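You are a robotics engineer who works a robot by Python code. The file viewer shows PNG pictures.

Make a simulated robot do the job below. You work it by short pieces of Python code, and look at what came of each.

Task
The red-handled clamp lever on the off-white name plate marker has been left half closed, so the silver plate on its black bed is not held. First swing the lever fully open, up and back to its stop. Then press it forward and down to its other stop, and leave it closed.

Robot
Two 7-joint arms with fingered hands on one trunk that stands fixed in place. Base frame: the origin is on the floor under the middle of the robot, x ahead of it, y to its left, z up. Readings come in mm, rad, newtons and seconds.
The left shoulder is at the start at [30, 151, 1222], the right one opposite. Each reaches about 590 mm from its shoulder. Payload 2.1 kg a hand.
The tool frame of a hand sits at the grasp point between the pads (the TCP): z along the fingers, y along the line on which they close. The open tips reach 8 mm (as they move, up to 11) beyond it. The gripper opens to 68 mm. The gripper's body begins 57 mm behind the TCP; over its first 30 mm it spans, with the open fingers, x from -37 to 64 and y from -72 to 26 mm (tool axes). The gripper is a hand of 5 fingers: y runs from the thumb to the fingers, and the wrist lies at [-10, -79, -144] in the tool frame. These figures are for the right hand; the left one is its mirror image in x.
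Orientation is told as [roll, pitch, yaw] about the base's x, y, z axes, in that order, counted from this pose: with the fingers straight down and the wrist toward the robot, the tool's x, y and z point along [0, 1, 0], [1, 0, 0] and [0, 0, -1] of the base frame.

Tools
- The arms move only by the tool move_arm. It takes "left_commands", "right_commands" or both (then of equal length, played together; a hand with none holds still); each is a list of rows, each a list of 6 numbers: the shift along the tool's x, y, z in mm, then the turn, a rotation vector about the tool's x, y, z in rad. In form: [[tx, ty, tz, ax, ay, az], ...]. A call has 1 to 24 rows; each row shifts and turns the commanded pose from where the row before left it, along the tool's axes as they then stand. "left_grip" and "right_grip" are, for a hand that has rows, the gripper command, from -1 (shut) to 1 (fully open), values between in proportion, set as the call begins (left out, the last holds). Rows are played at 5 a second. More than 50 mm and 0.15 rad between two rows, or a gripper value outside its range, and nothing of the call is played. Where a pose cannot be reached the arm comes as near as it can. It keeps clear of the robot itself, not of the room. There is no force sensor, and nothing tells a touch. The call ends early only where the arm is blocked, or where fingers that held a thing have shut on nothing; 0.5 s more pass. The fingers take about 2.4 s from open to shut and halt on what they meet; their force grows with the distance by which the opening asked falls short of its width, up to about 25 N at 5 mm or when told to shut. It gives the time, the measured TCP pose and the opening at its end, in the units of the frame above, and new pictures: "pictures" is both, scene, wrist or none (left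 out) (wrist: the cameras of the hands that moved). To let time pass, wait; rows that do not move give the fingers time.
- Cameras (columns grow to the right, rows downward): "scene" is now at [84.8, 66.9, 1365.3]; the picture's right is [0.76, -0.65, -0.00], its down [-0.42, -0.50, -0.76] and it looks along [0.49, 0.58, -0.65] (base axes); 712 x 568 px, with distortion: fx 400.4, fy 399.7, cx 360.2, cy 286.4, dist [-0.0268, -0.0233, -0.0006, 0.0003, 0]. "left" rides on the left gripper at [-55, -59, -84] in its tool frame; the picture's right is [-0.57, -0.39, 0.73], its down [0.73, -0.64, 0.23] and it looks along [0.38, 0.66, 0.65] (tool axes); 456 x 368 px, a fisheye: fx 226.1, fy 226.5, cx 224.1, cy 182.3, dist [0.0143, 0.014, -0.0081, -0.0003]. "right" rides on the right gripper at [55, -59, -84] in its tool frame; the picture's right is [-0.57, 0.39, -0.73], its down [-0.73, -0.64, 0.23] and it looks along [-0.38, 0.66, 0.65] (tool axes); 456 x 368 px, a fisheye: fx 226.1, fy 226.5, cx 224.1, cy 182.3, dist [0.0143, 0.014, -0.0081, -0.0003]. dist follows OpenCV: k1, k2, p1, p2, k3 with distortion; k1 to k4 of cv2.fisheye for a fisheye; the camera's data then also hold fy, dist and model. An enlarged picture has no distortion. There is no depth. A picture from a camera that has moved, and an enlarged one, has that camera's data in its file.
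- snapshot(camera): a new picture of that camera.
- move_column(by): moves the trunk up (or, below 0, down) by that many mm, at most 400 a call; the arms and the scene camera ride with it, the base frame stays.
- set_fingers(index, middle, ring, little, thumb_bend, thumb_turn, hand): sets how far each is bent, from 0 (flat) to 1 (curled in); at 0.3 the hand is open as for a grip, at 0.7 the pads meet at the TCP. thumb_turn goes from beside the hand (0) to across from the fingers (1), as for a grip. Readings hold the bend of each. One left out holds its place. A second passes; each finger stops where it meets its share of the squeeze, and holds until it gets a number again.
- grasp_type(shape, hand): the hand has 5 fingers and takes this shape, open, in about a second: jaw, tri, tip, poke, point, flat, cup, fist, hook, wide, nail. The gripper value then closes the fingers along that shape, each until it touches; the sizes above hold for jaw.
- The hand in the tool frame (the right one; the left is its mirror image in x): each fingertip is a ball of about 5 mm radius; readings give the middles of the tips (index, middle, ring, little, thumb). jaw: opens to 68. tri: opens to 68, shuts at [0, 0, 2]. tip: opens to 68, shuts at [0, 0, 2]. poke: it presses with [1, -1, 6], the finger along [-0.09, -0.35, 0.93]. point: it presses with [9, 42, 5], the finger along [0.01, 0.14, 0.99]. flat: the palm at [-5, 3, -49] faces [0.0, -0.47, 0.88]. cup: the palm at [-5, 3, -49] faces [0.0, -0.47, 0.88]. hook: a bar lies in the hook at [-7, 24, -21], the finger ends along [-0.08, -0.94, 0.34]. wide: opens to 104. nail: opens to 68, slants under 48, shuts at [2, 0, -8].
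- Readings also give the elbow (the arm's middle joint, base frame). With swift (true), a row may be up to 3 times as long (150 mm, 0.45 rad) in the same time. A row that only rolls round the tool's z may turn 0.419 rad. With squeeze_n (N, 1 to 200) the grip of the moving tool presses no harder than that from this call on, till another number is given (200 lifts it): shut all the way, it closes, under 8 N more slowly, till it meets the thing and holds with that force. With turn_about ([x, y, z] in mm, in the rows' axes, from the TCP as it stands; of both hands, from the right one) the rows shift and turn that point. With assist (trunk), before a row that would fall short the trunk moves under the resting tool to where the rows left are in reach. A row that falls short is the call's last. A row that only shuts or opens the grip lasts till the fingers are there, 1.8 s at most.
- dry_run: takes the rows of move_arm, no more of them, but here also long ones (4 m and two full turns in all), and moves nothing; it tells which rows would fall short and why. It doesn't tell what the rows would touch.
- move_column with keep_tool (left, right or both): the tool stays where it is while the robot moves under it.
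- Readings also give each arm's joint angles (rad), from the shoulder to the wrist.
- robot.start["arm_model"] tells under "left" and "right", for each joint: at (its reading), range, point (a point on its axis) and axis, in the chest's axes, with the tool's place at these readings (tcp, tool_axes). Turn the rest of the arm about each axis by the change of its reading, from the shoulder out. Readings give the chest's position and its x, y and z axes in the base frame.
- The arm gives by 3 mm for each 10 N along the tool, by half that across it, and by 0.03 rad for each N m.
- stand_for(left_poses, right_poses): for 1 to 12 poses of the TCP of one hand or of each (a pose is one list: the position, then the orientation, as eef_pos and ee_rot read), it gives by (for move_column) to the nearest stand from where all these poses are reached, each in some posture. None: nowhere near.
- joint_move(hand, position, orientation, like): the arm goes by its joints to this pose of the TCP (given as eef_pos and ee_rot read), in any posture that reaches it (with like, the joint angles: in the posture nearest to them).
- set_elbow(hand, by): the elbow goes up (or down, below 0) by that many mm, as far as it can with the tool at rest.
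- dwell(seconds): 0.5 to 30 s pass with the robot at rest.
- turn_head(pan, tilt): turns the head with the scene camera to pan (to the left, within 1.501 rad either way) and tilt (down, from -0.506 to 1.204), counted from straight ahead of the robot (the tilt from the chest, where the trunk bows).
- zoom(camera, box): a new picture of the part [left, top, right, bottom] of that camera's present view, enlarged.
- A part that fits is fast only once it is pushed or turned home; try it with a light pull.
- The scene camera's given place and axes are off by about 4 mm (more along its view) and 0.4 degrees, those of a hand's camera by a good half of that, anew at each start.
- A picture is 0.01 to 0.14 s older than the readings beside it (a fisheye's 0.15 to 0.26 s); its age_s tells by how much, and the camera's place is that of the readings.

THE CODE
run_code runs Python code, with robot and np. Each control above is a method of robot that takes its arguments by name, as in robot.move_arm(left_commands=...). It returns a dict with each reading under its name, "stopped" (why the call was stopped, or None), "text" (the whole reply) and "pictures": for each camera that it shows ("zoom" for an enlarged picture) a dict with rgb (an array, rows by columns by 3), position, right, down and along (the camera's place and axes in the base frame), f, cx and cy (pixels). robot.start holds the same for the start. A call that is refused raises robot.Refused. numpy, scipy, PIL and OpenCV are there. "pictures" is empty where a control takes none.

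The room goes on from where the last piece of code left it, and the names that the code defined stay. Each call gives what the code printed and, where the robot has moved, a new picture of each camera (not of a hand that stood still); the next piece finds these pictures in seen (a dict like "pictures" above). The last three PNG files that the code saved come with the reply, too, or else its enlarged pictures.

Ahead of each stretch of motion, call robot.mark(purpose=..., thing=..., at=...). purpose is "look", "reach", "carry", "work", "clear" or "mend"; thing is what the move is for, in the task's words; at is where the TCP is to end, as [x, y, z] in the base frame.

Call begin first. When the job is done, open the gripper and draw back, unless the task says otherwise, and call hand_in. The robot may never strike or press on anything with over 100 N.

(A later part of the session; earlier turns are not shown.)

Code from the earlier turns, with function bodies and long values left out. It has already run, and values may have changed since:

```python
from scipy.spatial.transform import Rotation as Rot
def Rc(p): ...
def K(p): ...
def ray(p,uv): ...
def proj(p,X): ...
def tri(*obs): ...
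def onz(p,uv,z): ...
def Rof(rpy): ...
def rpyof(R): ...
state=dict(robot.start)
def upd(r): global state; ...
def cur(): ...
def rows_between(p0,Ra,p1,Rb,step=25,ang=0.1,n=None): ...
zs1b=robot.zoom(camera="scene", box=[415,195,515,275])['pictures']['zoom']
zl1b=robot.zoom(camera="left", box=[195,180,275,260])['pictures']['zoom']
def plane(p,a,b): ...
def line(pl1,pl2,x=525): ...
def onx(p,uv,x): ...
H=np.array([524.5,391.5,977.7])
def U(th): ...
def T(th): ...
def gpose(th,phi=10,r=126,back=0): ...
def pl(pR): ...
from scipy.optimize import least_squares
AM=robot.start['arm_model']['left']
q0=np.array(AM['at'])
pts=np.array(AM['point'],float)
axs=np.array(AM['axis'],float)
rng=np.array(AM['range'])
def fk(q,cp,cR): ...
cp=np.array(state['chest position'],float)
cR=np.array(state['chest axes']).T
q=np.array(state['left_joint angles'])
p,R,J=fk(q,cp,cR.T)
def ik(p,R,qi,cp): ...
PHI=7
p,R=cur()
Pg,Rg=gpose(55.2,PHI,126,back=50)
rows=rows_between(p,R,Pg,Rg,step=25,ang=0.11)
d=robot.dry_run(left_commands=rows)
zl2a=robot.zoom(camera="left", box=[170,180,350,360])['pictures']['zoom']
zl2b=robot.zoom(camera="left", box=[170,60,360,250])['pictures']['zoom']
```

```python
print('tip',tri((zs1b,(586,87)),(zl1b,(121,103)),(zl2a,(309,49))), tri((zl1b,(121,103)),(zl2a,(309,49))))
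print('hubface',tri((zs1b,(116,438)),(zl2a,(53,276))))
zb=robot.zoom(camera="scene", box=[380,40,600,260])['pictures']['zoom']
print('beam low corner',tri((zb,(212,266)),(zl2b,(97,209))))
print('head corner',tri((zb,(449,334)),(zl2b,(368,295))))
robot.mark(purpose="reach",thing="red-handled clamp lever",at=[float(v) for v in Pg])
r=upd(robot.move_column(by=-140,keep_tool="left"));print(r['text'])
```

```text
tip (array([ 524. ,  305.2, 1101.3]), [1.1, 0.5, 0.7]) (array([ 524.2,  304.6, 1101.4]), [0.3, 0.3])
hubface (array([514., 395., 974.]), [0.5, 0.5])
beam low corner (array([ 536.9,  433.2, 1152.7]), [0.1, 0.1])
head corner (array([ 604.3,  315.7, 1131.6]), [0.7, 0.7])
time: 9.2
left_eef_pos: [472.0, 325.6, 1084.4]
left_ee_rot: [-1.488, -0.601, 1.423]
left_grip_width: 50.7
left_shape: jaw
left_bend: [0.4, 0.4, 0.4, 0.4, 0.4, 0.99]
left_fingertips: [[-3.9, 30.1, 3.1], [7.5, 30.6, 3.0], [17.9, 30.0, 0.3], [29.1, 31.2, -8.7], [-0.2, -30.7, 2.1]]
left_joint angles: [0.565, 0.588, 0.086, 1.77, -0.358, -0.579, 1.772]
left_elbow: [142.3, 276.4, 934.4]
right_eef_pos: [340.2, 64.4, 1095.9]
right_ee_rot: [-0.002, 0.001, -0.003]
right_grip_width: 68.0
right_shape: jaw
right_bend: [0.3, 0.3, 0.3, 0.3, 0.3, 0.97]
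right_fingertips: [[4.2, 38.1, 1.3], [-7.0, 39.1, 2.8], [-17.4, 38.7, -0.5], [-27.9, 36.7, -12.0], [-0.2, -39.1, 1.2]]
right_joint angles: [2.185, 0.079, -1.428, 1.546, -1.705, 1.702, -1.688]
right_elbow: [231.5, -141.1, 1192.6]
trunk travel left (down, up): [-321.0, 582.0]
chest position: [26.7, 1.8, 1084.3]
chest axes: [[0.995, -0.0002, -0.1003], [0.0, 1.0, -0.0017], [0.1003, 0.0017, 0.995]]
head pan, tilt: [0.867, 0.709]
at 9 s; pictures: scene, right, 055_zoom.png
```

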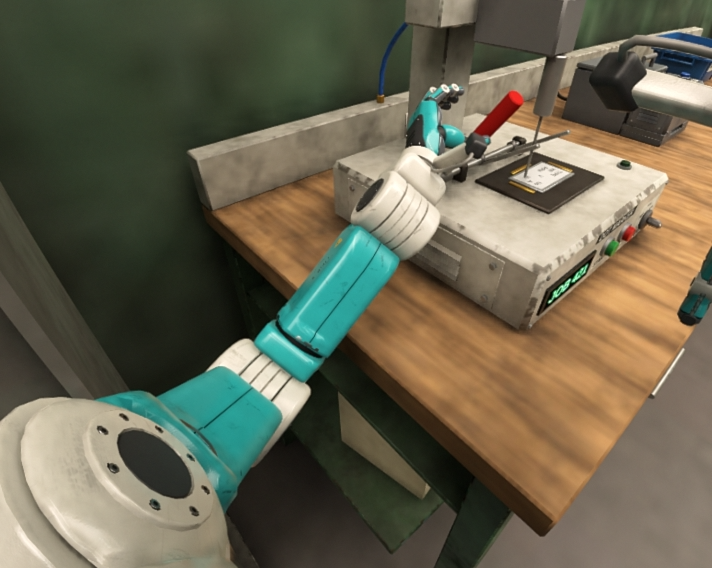

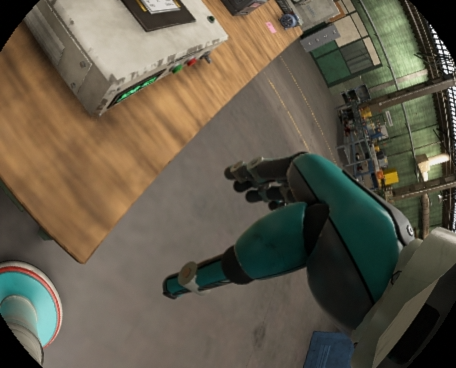

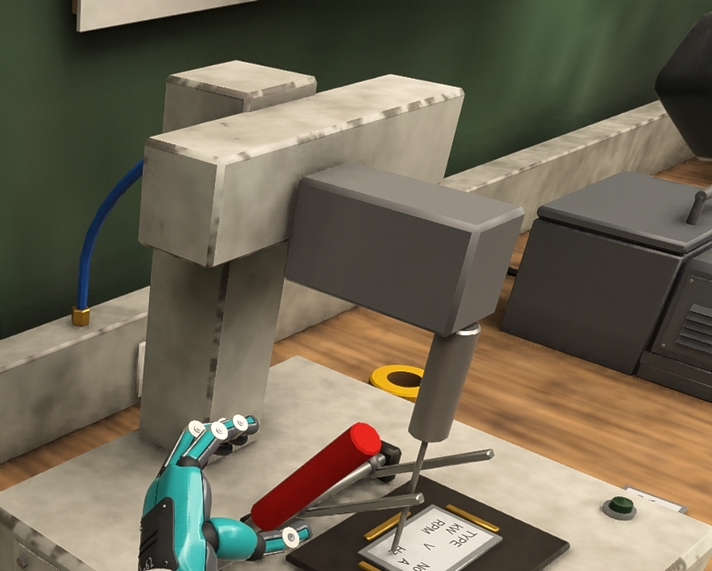

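```python
H=np.array([524.3,392.5,976.5]);RG=127;BK=-2
def path_rows(p,R,poses):
    rows=[]
    for P,Q in poses:
        rows+=rows_between(p,R,P,Q,n=1);p,R=P,Q
    return rows
p,R=cur()
G=lambda t:gpose(t,PHI,RG,BK)
print(robot.dry_run(left_commands=path_rows(p,R,[G(t) for t in (55,63,71,79,87,95,103,110,100,90,80,70,60,50,42,34,26,20,15)]))['text'])
Pg,Rg=G(55)
robot.mark(purpose="reach",thing="red-handled clamp lever",at=[float(v) for v in Pg])
r=upd(robot.move_arm(left_commands=rows_between(p,R,Pg,Rg,n=4),left_grip=0.25))
def short(r): print({k:r[k] for k in ('time','stopped','left_eef_pos','left_ee_rot','left_grip_width','left_bend','left_fingertips','left_joint angles')})
short(r);print(Pg,rpyof(Rg))
z1=robot.zoom(camera="left", box=[150,120,350,330])['pictures']['zoom']
z2=robot.zoom(camera="scene", box=[430,60,580,190])['pictures']['zoom']
```

```text
every row is in reach
left fingertips at the last pose, as now bent (base frame): [[534.0, 274.0, 1038.0], [534.0, 284.0, 1036.0], [531.0, 295.0, 1033.0], [522.0, 306.0, 1032.0], [525.0, 262.0, 979.0]]
{'time': 11.1, 'stopped': None, 'left_eef_pos': [526.2, 319.0, 1081.4], 'left_ee_rot': [-1.488, -0.601, 1.423], 'left_grip_width': 41.2, 'left_bend': [0.45, 0.45, 0.45, 0.46, 0.47, 0.99], 'left_fingertips': [[-3.8, 25.7, 3.1], [6.9, 25.9, 2.8], [17.3, 27.8, -0.1], [27.5, 27.3, -8.1], [-0.3, -25.5, 2.2]], 'left_joint angles': [0.81, 0.431, 0.037, 1.412, -0.52, -0.41, 1.766]}
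[ 526.2850923   319.45613354 1080.39250686] [-1.48566872 -0.60565548  1.42201174]
at 11 s; pictures: scene, left, 060_zoom.png, 061_zoom.png
```

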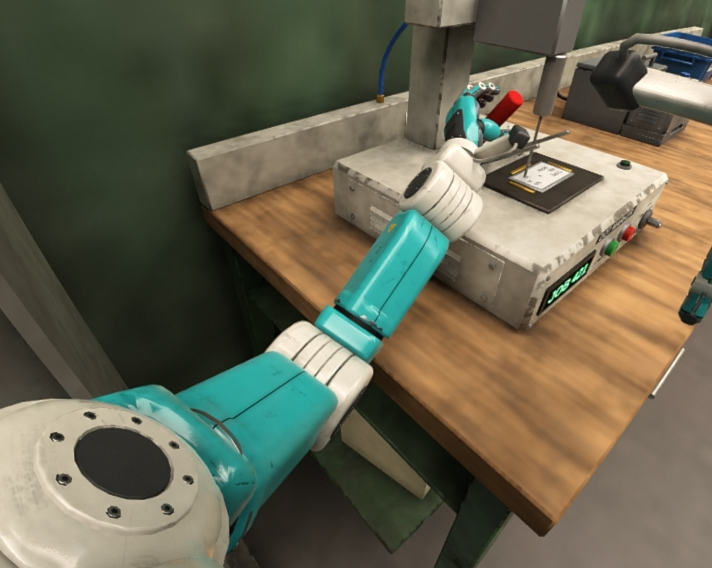

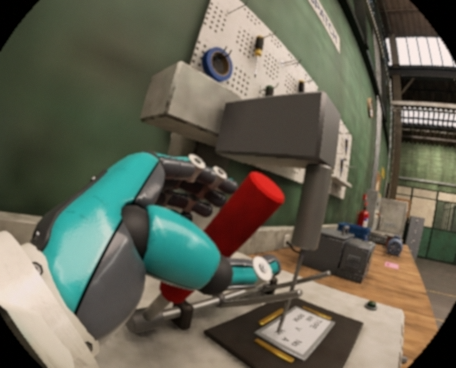

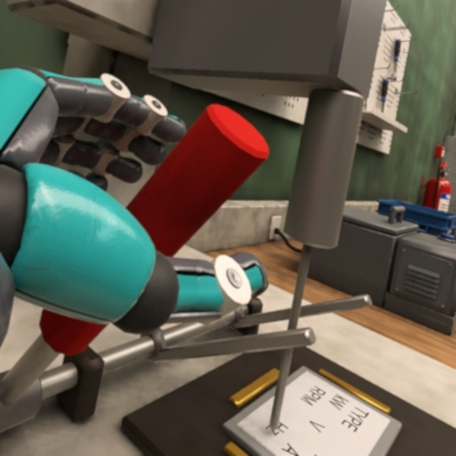

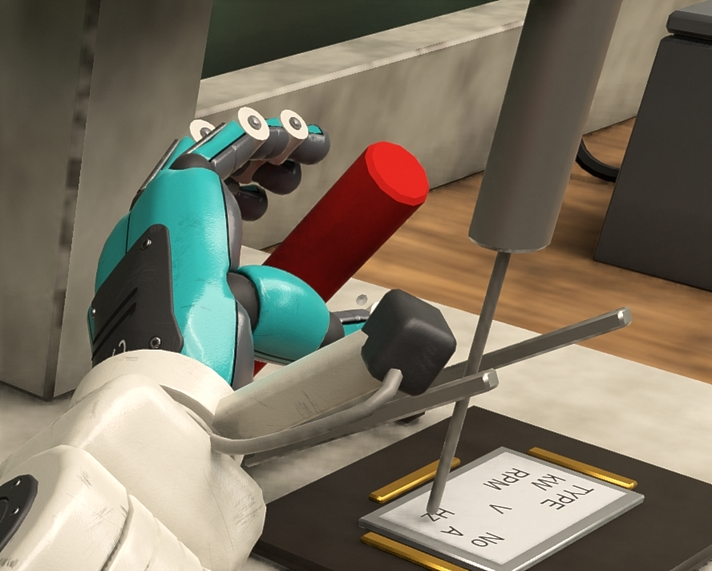

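```python
X,e=tri((z1,(238,131)),(z2,(396,173)),(zl1b,(121,103)),(zl2a,(309,49)))
p,R=cur();print(X,e,'in tool',(R.T@(X-p)).round(1))
def fang(pic,uv,x):
    X=onx(pic,uv,x);return X,round(float(np.degrees(np.arctan2(X[2]-H[2],H[1]-X[1]))),1),round(float(np.linalg.norm((X-H)[1:])),1)
print(fang(z1,(309,335),615.5),fang(z1,(367,301),698.4),fang(z2,(491,379),615.5),fang(z2,(625,317),698.4))
if abs((R.T@(X-p))[1])<4:
    r=upd(robot.move_arm(left_commands=[[0]*6],left_grip=-1));short(r)
    z1=robot.zoom(camera="left", box=[150,120,350,330])['pictures']['zoom']
    z2=robot.zoom(camera="scene", box=[430,60,580,190])['pictures']['zoom']
```

```text
[ 524.3  305.7 1101.4] [0.2, 1.5, 0.6, 1.0] in tool [-24.    0.2  -1.9]
(array([ 615.5,  308.9, 1022.9]), 29.0, 95.6) (array([ 698.4,  308.2, 1023.1]), 28.9, 96.3) (array([ 615.5,  310.7, 1023.9]), 30.1, 94.5) (array([ 698.4,  310.7, 1024. ]), 30.1, 94.6)
{'time': 13.5, 'stopped': None, 'left_eef_pos': [530.1, 320.2, 1079.5], 'left_ee_rot': [-1.485, -0.604, 1.422], 'left_grip_width': 4.0, 'left_bend': [0.7, 0.71, 0.7, 0.66, 0.6, 1.0], 'left_fingertips': [[-3.8, 3.4, 3.1], [6.7, 3.0, 1.1], [18.7, 4.8, 0.4], [27.7, 9.9, -7.3], [-0.7, -10.8, 0.7]], 'left_joint angles': [0.812, 0.431, 0.038, 1.41, -0.524, -0.405, 1.766]}
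at 13 s; pictures: scene, left, 064_zoom.png, 065_zoom.png
```

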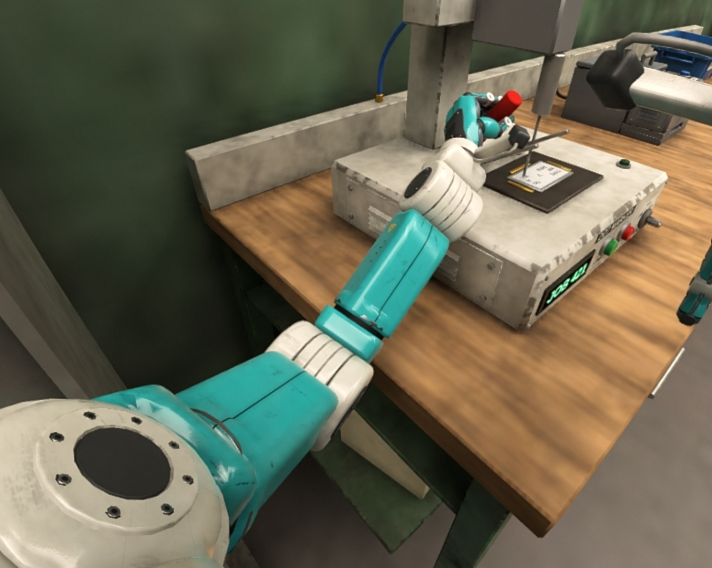

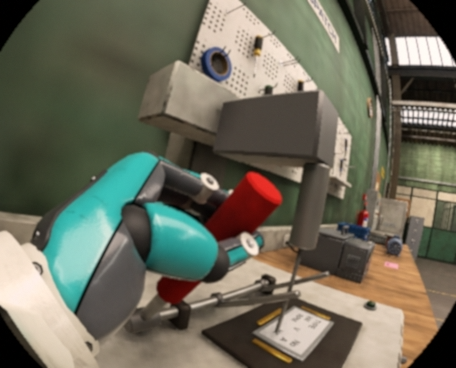

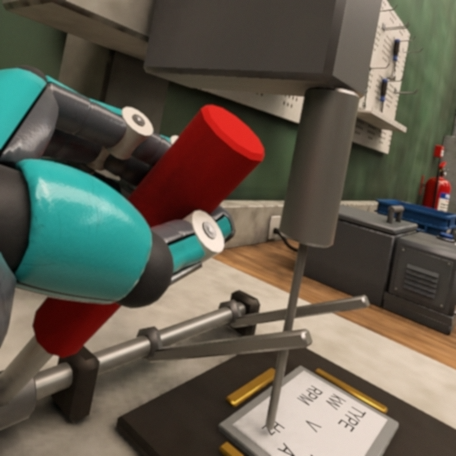

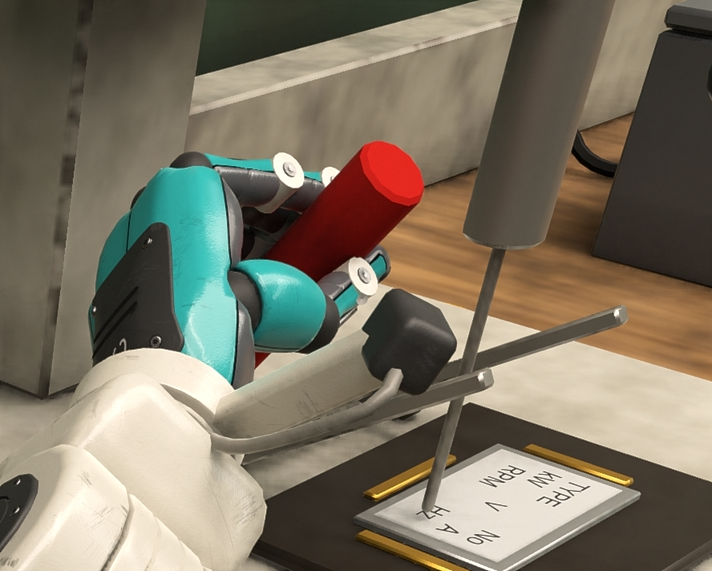

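```python
th=55.0
def report(r):
    p=np.array(r['left_eef_pos']);d=p-G(th)[0];ft=r['left_fingertips']
    print('cmd',th,'meas ang',round(float(np.degrees(np.arctan2(p[2]-H[2],H[1]-p[1]))),2),'dev x/r/t',round(d[0],1),round(d@U(th),1),round(d@T(th),1),'idx',ft[0][1:],'mid',ft[1][1:],'thumb',ft[4][1:],'w',r['left_grip_width'],r['stopped'],
      'rot',Rot.from_matrix(G(th)[1].T@Rof(r['left_ee_rot'])).as_rotvec().round(3))
def swing(to,step=3.0,**kw):
    global th
    n=max(1,int(np.ceil(abs(to-th)/step)))
    rows=path_rows(*G(th),[G(t) for t in np.linspace(th,to,n+1)[1:]])
    r=upd(robot.move_arm(left_commands=rows,**kw));th=to;report(r);return r
report(state)
robot.mark(purpose="work",thing="red-handled clamp lever",at=[float(v) for v in G(92)[0]])
r=swing(78)
z1=robot.zoom(camera="left", box=[150,120,390,360])['pictures']['zoom']
z2=robot.zoom(camera="scene", box=[420,50,600,200])['pictures']['zoom']
```

```text
cmd 55.0 meas ang 54.93 dev x/r/t 3.8 -1.2 0.1 idx [3.4, 3.1] mid [3.0, 1.1] thumb [-10.8, 0.7] w 4.0 None rot [ 0.     0.001 -0.002]
cmd 78 meas ang 77.71 dev x/r/t 4.4 -1.1 -0.4 idx [3.4, 3.1] mid [2.4, 1.1] thumb [-10.8, 0.2] w 3.2 None rot [-0.002 -0.005  0.003]
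at 16 s; pictures: scene, left, 068_zoom.png, 069_zoom.png
```

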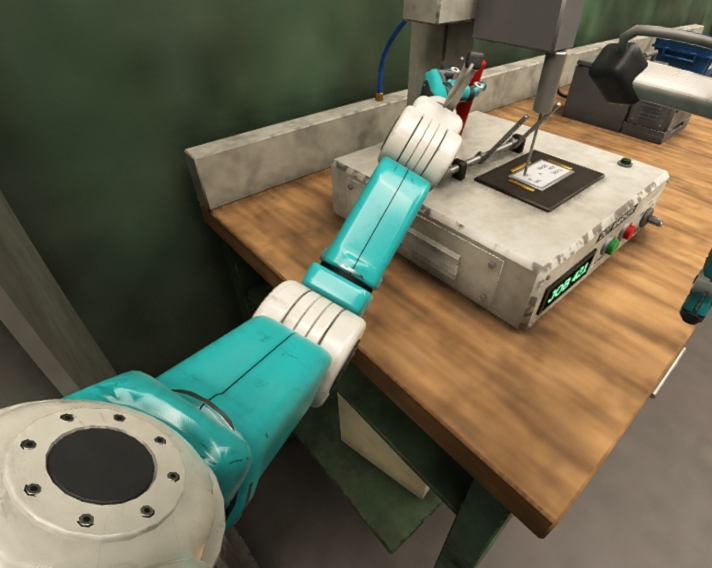

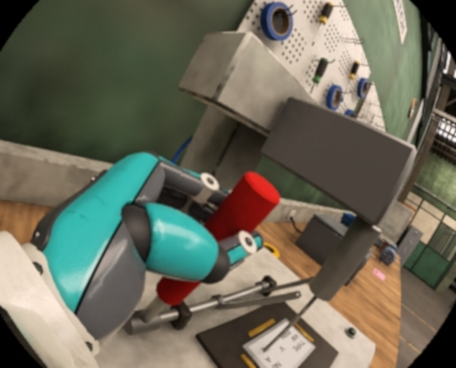

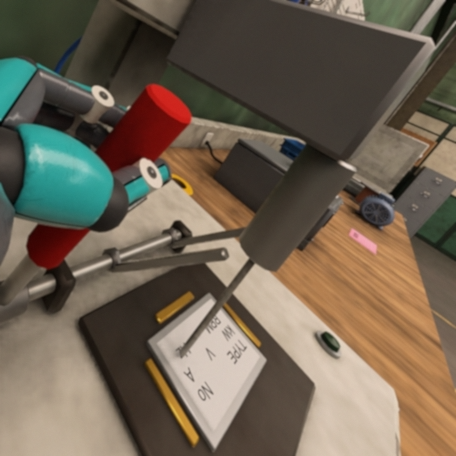

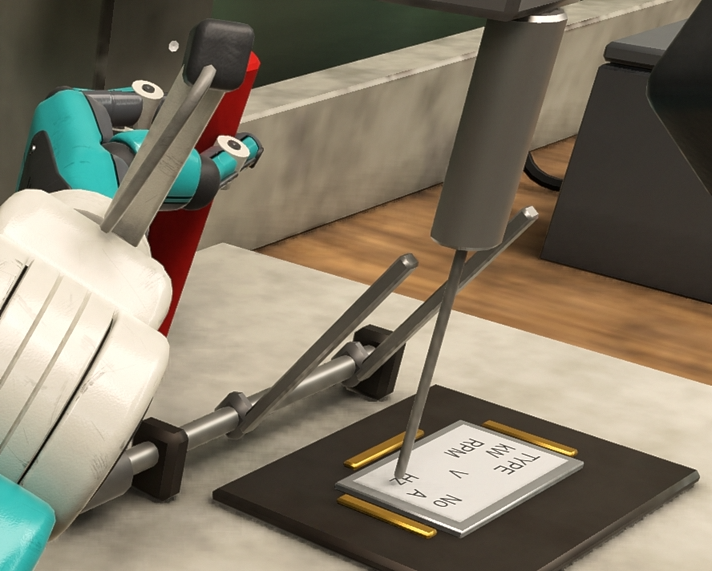

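```python
print(fang(z2,(409,261),615.5),fang(z2,(531,213),698.4))
def lag(r):
    return (np.array(r['left_eef_pos'])-G(th)[0])@T(th)
while th<105:
    r=swing(th+3.5,step=3.5)
    if r['stopped'] or lag(r)<-1.8 or r['left_fingertips'][4][1]<-12.3: break
z1=robot.zoom(camera="left", box=[150,120,390,360])['pictures']['zoom']
z2=robot.zoom(camera="scene", box=[420,50,600,200])['pictures']['zoom']
```

```text
(array([ 615.5,  336. , 1052.3]), 53.3, 94.5) (array([ 698.4,  335.6, 1052.7]), 53.3, 95.1)
cmd 81.5 meas ang 81.39 dev x/r/t 3.2 -0.1 0.0 idx [3.4, 3.1] mid [3.6, 1.7] thumb [-10.8, 0.2] w 3.2 None rot [ 0.002 -0.002  0.005]
cmd 85.0 meas ang 85.12 dev x/r/t 3.1 -1.3 0.5 idx [3.4, 3.1] mid [3.6, 1.7] thumb [-10.8, 0.2] w 3.2 None rot [0.001 0.002 0.002]
cmd 88.5 meas ang 88.38 dev x/r/t 3.8 0.7 -0.0 idx [3.4, 3.1] mid [3.6, 1.7] thumb [-10.8, 0.2] w 3.2 None rot [-0.    -0.    -0.001]
cmd 92.0 meas ang 90.73 dev x/r/t 3.7 -1.4 -2.5 idx [2.3, 2.3] mid [0.9, 2.5] thumb [-12.3, 0.3] w 2.9 None rot [0.001 0.    0.007]
at 18 s; pictures: scene, left, 075_zoom.png, 076_zoom.png
```

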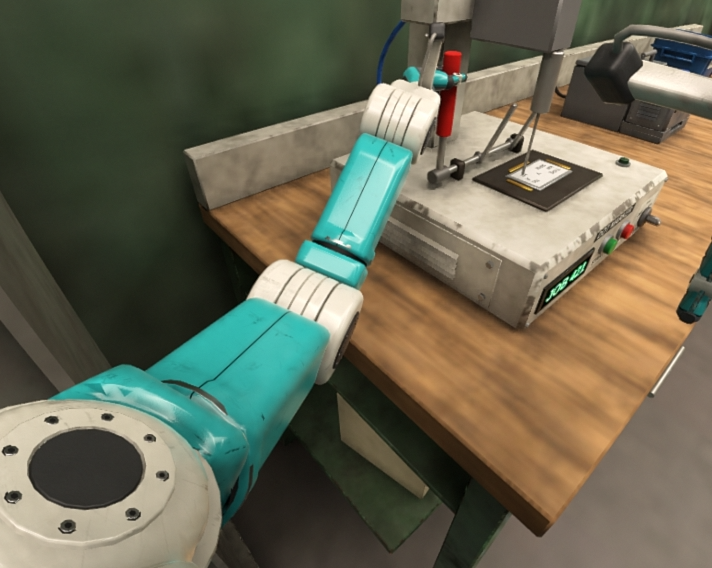

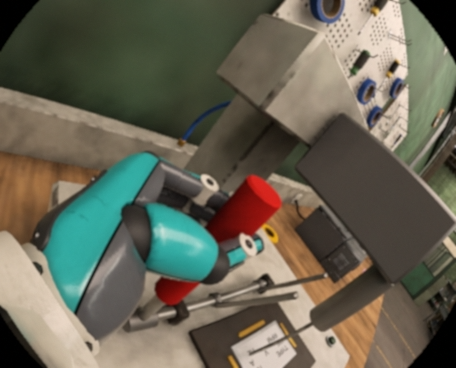

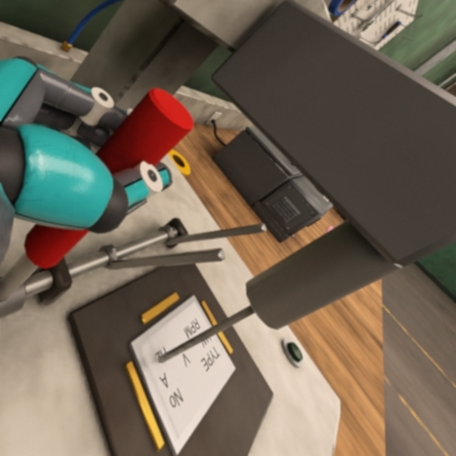

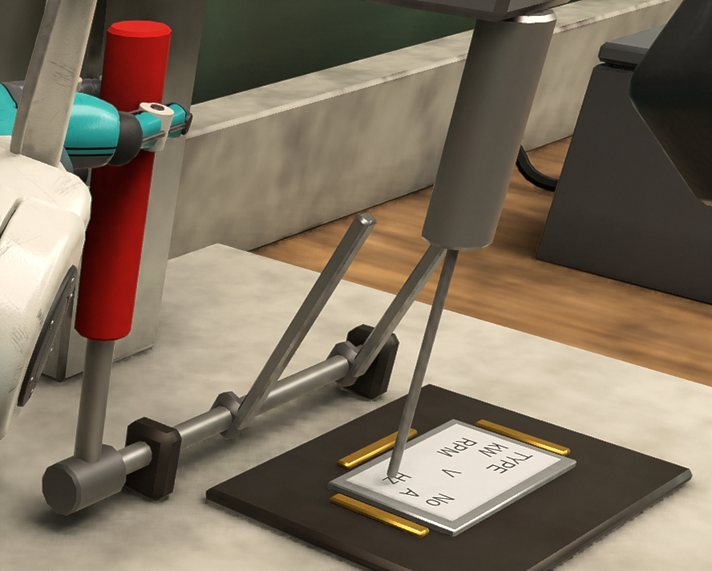

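```python
print(fang(z2,(366,220),615.5),fang(z2,(139,28),524.3),fang(z1,(219,255),615.5))
def redaxis(pic):
    im=pic['rgb'].astype(int);m=(im[...,0]>60)&(im[...,0]>2.8*im[...,1])&(im[...,0]>2.8*im[...,2])
    return m
m=redaxis(z2)
def rowmid(m,v):
    u=np.where(m[v])[0];return ((u.min()+u.max())/2,v)
a=onx(z2,rowmid(m,50),524.3);b=onx(z2,rowmid(m,315),524.3);print(a,b,np.degrees(np.arctan2(a[2]-b[2],b[1]-a[1])))
r=swing(93.5)
z2=robot.zoom(camera="scene", box=[420,50,600,200])['pictures']['zoom']
m=redaxis(z2)
a=onx(z2,rowmid(m,50),524.3);b=onx(z2,rowmid(m,315),524.3);print(a,b,np.degrees(np.arctan2(a[2]-b[2],b[1]-a[1])))
```

```text
(array([ 615.5,  352.8, 1062.4]), 65.2, 94.6) (array([ 524.3,  393.7, 1128.4]), 90.5, 151.9) (array([ 615.5,  350.3, 1061. ]), 63.5, 94.5)
[ 524.3  393.4 1122.3] [ 524.3  391.6 1039.7] 91.248378723519
cmd 93.5 meas ang 90.09 dev x/r/t 3.7 -0.7 -7.3 idx [2.3, 2.3] mid [2.3, 2.0] thumb [-12.9, 0.8] w 2.9 None rot [0.    0.001 0.012]
[ 524.3  393.6 1122.8] [ 524.3  391.9 1040. ] 91.17619737063124
at 19 s; pictures: scene, 079_zoom.png
```

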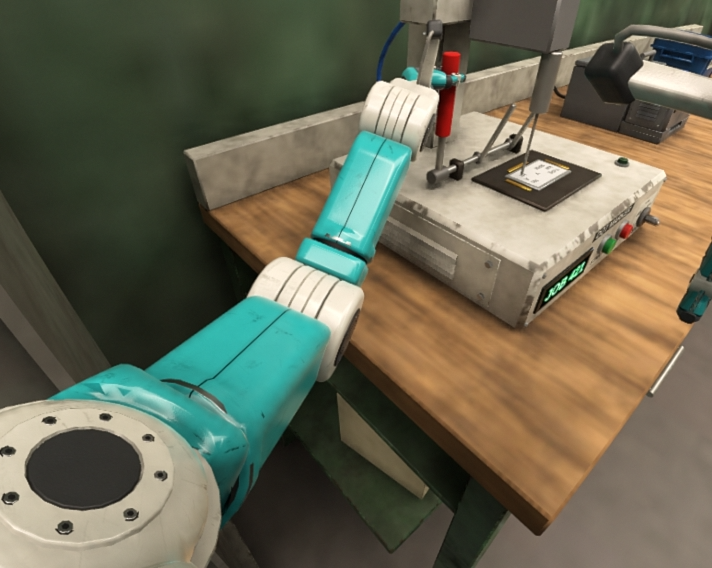

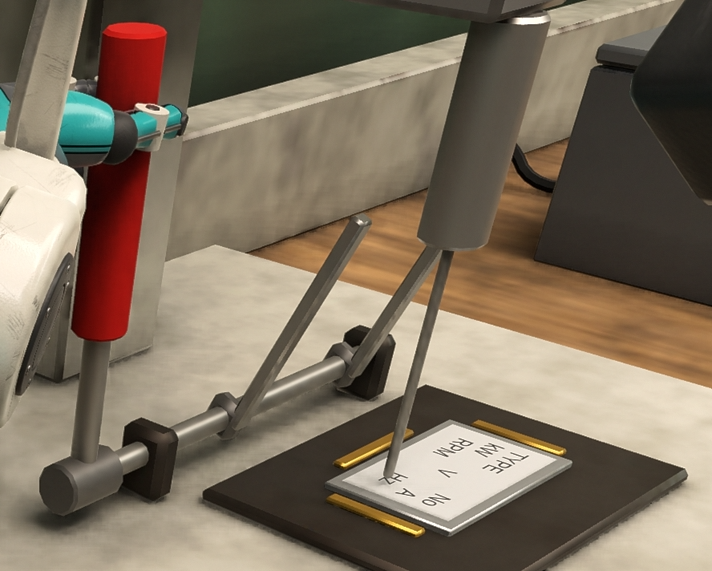

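```python
d=robot.dry_run(left_commands=path_rows(*G(th),[G(t) for t in np.linspace(th,17,20)[1:]]));print(d['text'])
if 'every row' in d['text']:
    robot.mark(purpose="work",thing="red-handled clamp lever",at=[float(v) for v in G(21)[0]])
    r=swing(30,step=4)
    z1=robot.zoom(camera="left", box=[150,120,390,360])['pictures']['zoom']
    z2=robot.zoom(camera="scene", box=[440,90,620,240])['pictures']['zoom']
```

```text
every row is in reach
left fingertips at the last pose, as now bent (base frame): [[530.0, 267.0, 1016.0], [530.0, 277.0, 1013.0], [528.0, 288.0, 1012.0], [520.0, 300.0, 1015.0], [527.0, 267.0, 1001.0]]
cmd 30 meas ang 30.4 dev x/r/t 3.5 0.6 1.1 idx [3.5, 3.3] mid [2.0, 2.9] thumb [-11.0, 0.7] w 2.2 None rot [-0.    -0.003  0.01 ]
at 23 s; pictures: scene, right, left, 083_zoom.png, 084_zoom.png
```

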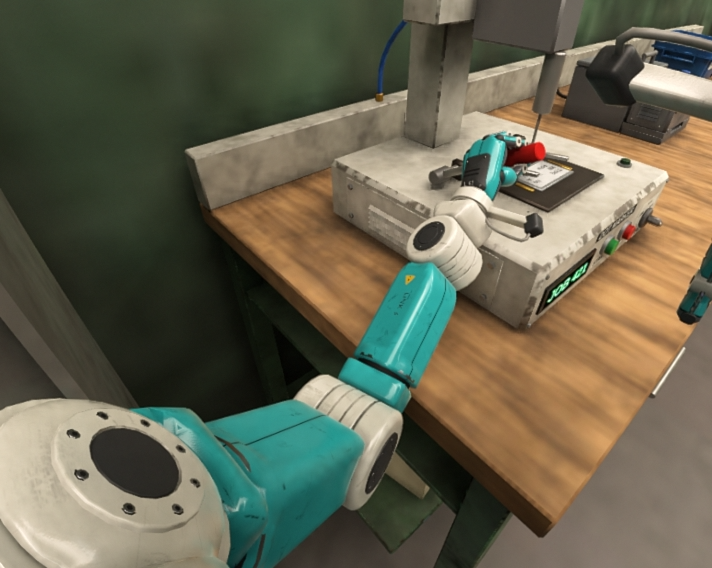

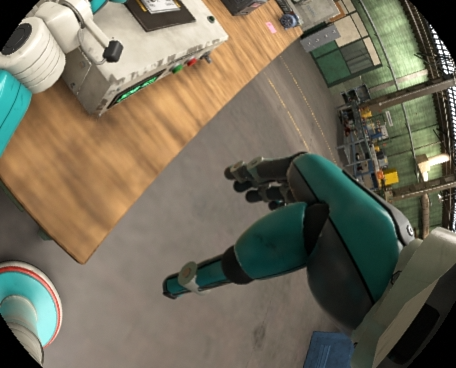

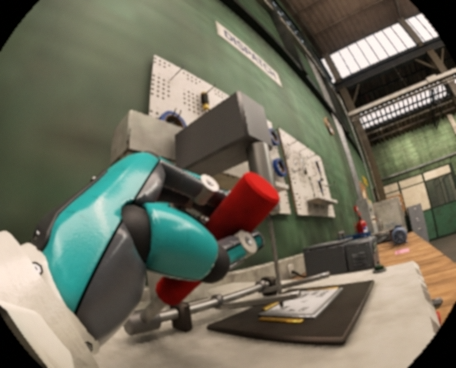

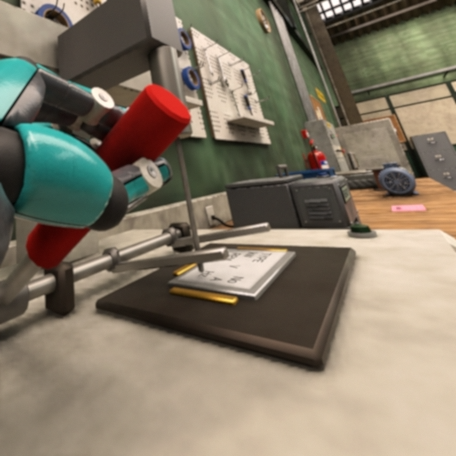

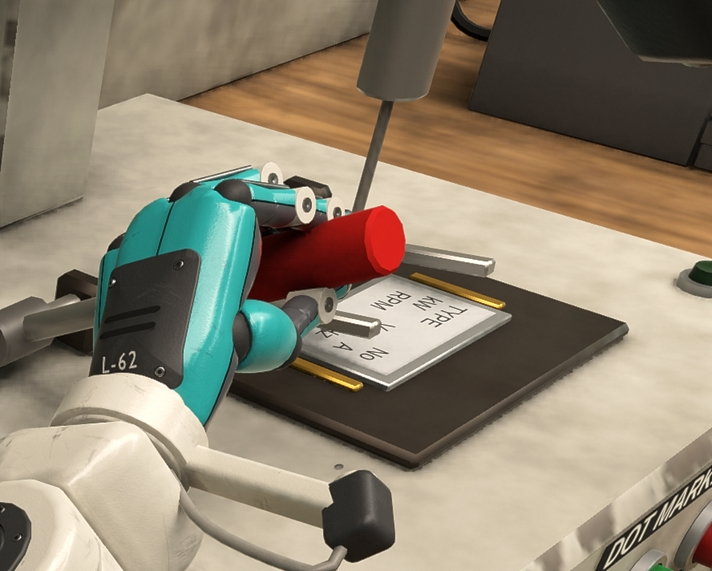

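```python
print(fang(z2,(375,329),615.5),fang(z2,(491,267),698.4),fang(z2,(385,240),524.3))
for t in (25,22.5,20.5,18.5,16.5):
    r=swing(t,step=2.5)
    if r['stopped'] or lag(r)>2.6 or r['left_fingertips'][0][1]>5.5: break
z1=robot.zoom(camera="left", box=[150,120,390,360])['pictures']['zoom']
z3=robot.zoom(camera="left", box=[240,240,350,340])['pictures']['zoom']
z2=robot.zoom(camera="scene", box=[440,90,620,240])['pictures']['zoom']
```

```text
(array([615.5, 298.4, 984.2]), 4.7, 94.4) (array([698.4, 297.9, 984.9]), 5.1, 95.0) (array([ 524.3,  262.1, 1052.9]), 30.4, 151.1)
cmd 25 meas ang 25.02 dev x/r/t 3.1 0.7 0.3 idx [3.6, 3.2] mid [2.0, 2.9] thumb [-11.0, 0.7] w 2.4 None rot [-0.002 -0.003  0.006]
cmd 22.5 meas ang 22.83 dev x/r/t 4.1 0.6 1.0 idx [3.8, 2.8] mid [2.0, 2.9] thumb [-11.0, 0.7] w 3.0 None rot [-0.002 -0.002  0.007]
cmd 20.5 meas ang 22.36 dev x/r/t 5.2 0.4 4.4 idx [4.5, 3.4] mid [3.4, 1.8] thumb [-8.9, 0.5] w 2.9 None rot [-0.008 -0.001  0.008]
at 25 s; pictures: scene, left, 089_zoom.png, 090_zoom.png, 091_zoom.png
```

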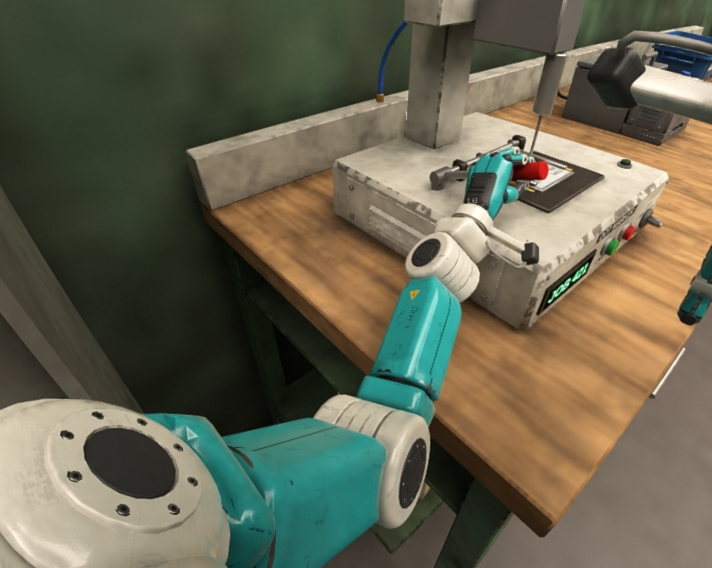

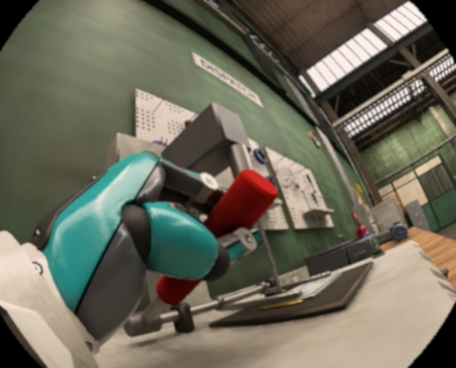

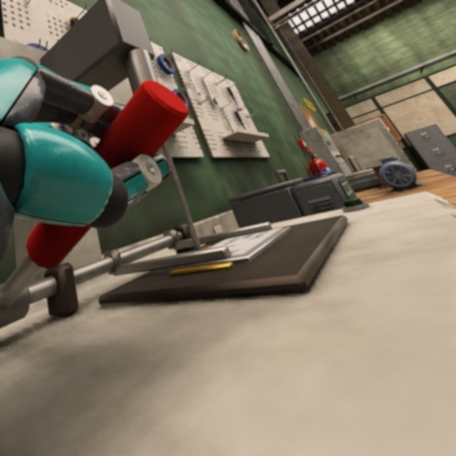

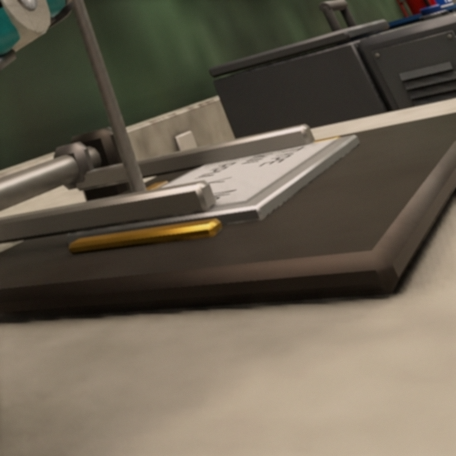

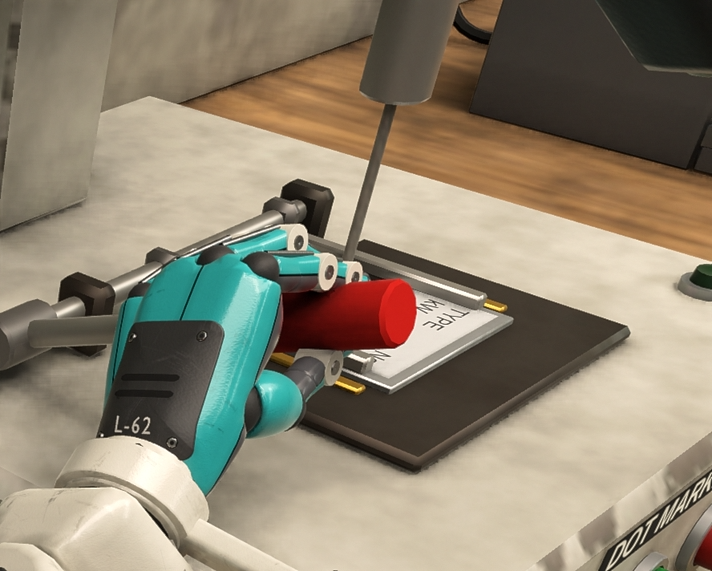

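```python
print(fang(z2,(398,312),524.3),fang(z2,(483,302),698.4),fang(z3,(207,195),615.5))
def tipang(box=[500,140,570,196]):
    z=robot.zoom(camera="scene", box=box)['pictures']['zoom']
    im=z['rgb'].astype(int);m=(im[...,0]>165)&(im[...,0]>3*im[...,1])&(im[...,0]>3*im[...,2])
    v,u=np.where(m);return z,len(u),fang(z,(u.mean(),v.mean()),524.3)
za,n,a=tipang();print(n,a)
r=swing(19.3)
zb,n,a=tipang();print(n,a)
z3=robot.zoom(camera="left", box=[255,270,325,326])['pictures']['zoom']
```

```text
(array([ 524.3,  253.3, 1034.8]), 22.7, 150.9) (array([698.4, 297.7, 971.8]), -2.8, 94.9) (array([615.5, 295.9, 972.2]), -2.5, 96.7)
16711 (array([ 524.3,  255.5, 1036. ]), 23.5, 149.4)
cmd 19.3 meas ang 21.28 dev x/r/t 5.1 0.2 4.6 idx [7.9, 3.4] mid [2.4, 1.8] thumb [-6.1, 0.3] w 2.9 None rot [ 0.    -0.004  0.007]
16486 (array([ 524.3,  255.3, 1035.8]), 23.4, 149.5)
at 26 s; pictures: scene, 093_zoom.png, 095_zoom.png, 096_zoom.png
```

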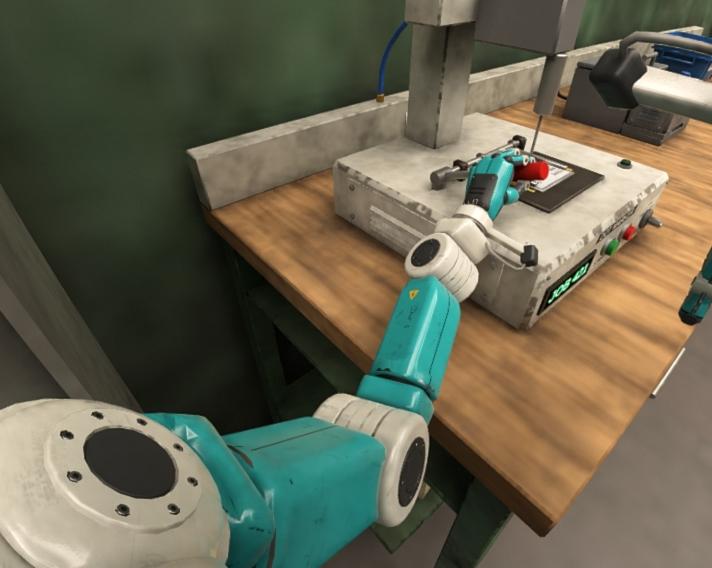

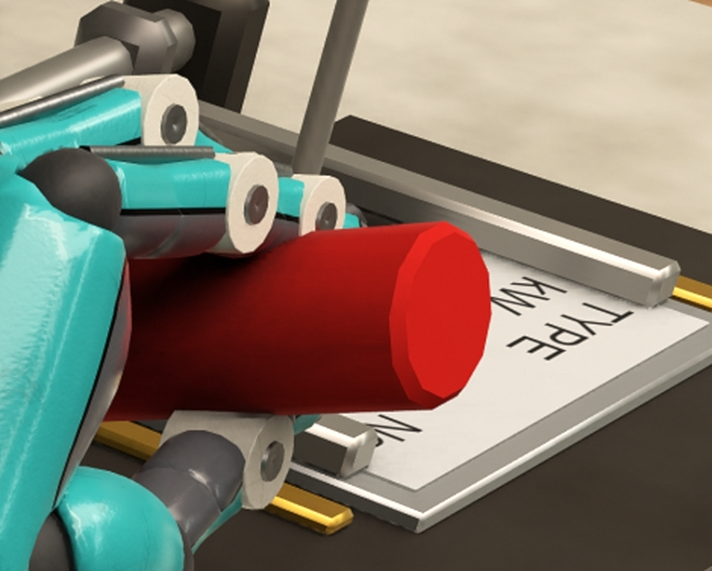

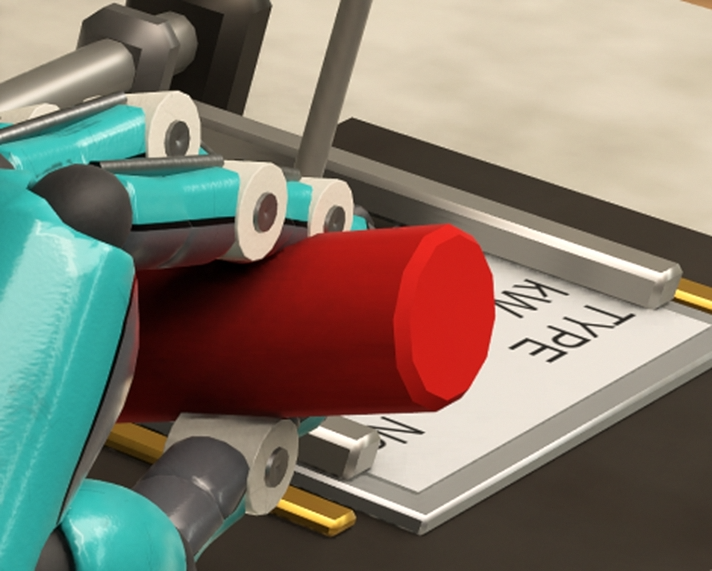

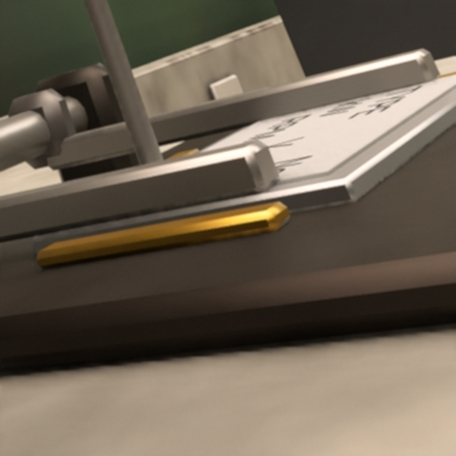

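```python
Pend=gpose(23,PHI,RG,back=95)[0]+np.array([0,0,25.]);Rend=G(23)[1]
robot.mark(purpose="clear",thing="red-handled clamp lever",at=[float(v) for v in Pend])
r=upd(robot.move_arm(left_commands=[[0]*6],left_grip=0.4));short(r)
if r['left_grip_width']>38:
    poses=[gpose(22,PHI,RG,back=10),gpose(23,PHI,RG,back=30),(gpose(23,PHI,RG,back=53)[0]+[0,0,4],Rend),(gpose(23,PHI,RG,back=76)[0]+[0,0,13],Rend),(Pend,Rend)]
    rows=path_rows(*G(th),poses)
    d=robot.dry_run(left_commands=rows);print(d['text'])
    if 'every row' in d['text']:
        r=upd(robot.move_arm(left_commands=rows,left_grip=1));short(r)
zc,n,a=tipang();print(n,a)
z3=robot.zoom(camera="left", box=[190,210,380,365])['pictures']['zoom']
z2=robot.zoom(camera="scene", box=[420,80,680,290])['pictures']['zoom']
```

```text
{'time': 27.2, 'stopped': None, 'left_eef_pos': [528.8, 273.6, 1018.3], 'left_ee_rot': [-1.233, -1.216, 1.214], 'left_grip_width': 49.0, 'left_bend': [0.41, 0.41, 0.41, 0.42, 0.41, 0.99], 'left_fingertips': [[-3.7, 28.0, 2.4], [7.7, 29.0, 1.8], [18.0, 28.2, -0.4], [28.3, 29.2, -8.6], [-0.3, -29.4, 1.0]], 'left_joint angles': [0.749, 0.051, 0.466, 1.274, -1.164, 0.33, 1.41]}
every row is in reach
left fingertips at the last pose, as now bent (base frame): [[437.0, 287.0, 1090.0], [437.0, 297.0, 1086.0], [435.0, 308.0, 1082.0], [426.0, 318.0, 1080.0], [430.0, 269.0, 1036.0]]
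{'time': 28.7, 'stopped': None, 'left_eef_pos': [430.3, 281.4, 1062.4], 'left_ee_rot': [-1.297, -1.155, 1.274], 'left_grip_width': 63.3, 'left_bend': [0.32, 0.3, 0.3, 0.3, 0.33, 0.97], 'left_fingertips': [[-4.1, 37.6, 2.2], [7.4, 37.9, 1.8], [19.5, 37.2, -0.5], [28.7, 38.1, -13.1], [0.1, -38.9, 0.6]], 'left_joint angles': [0.244, 0.702, 0.07, 2.002, -0.829, -0.421, 1.852]}
35065 (array([ 524.3,  270.5, 1032.4]), 24.6, 134.2)
at 29 s; pictures: scene, left, 101_zoom.png, 102_zoom.png, 103_zoom.png
```

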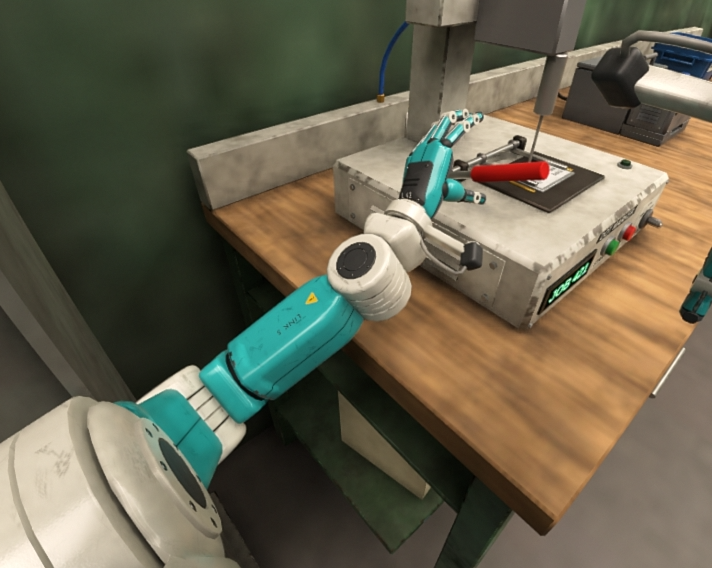

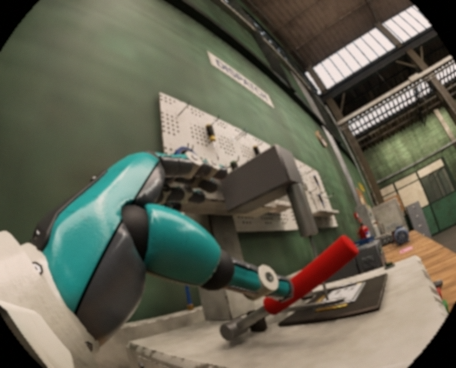

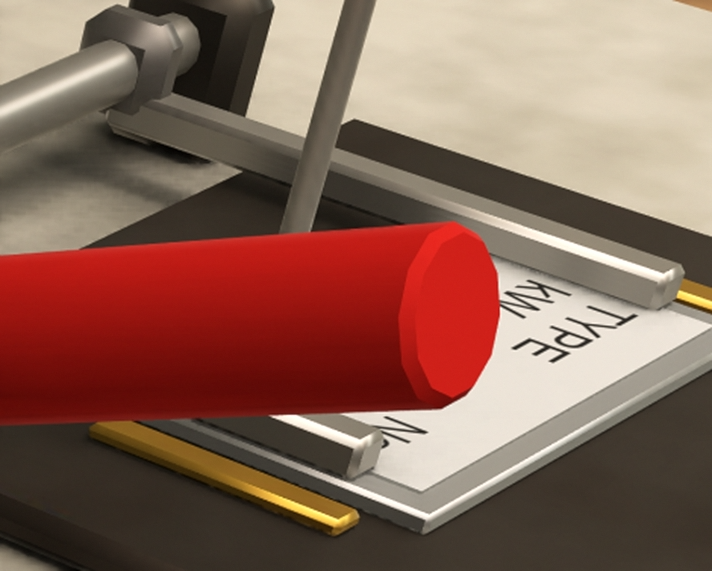

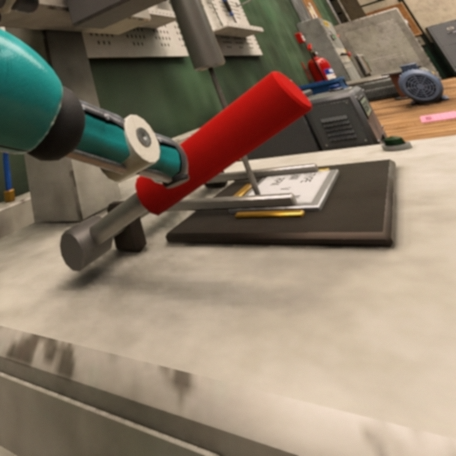

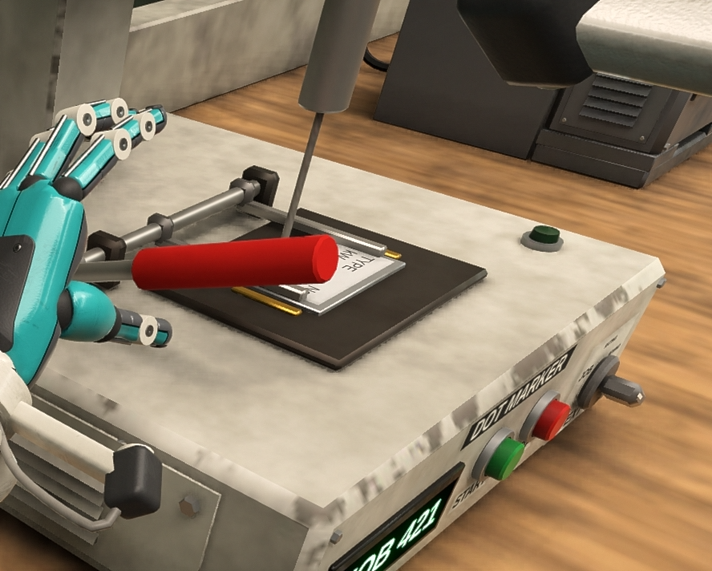

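Request:
hand_in()

```text
Handed in.
```

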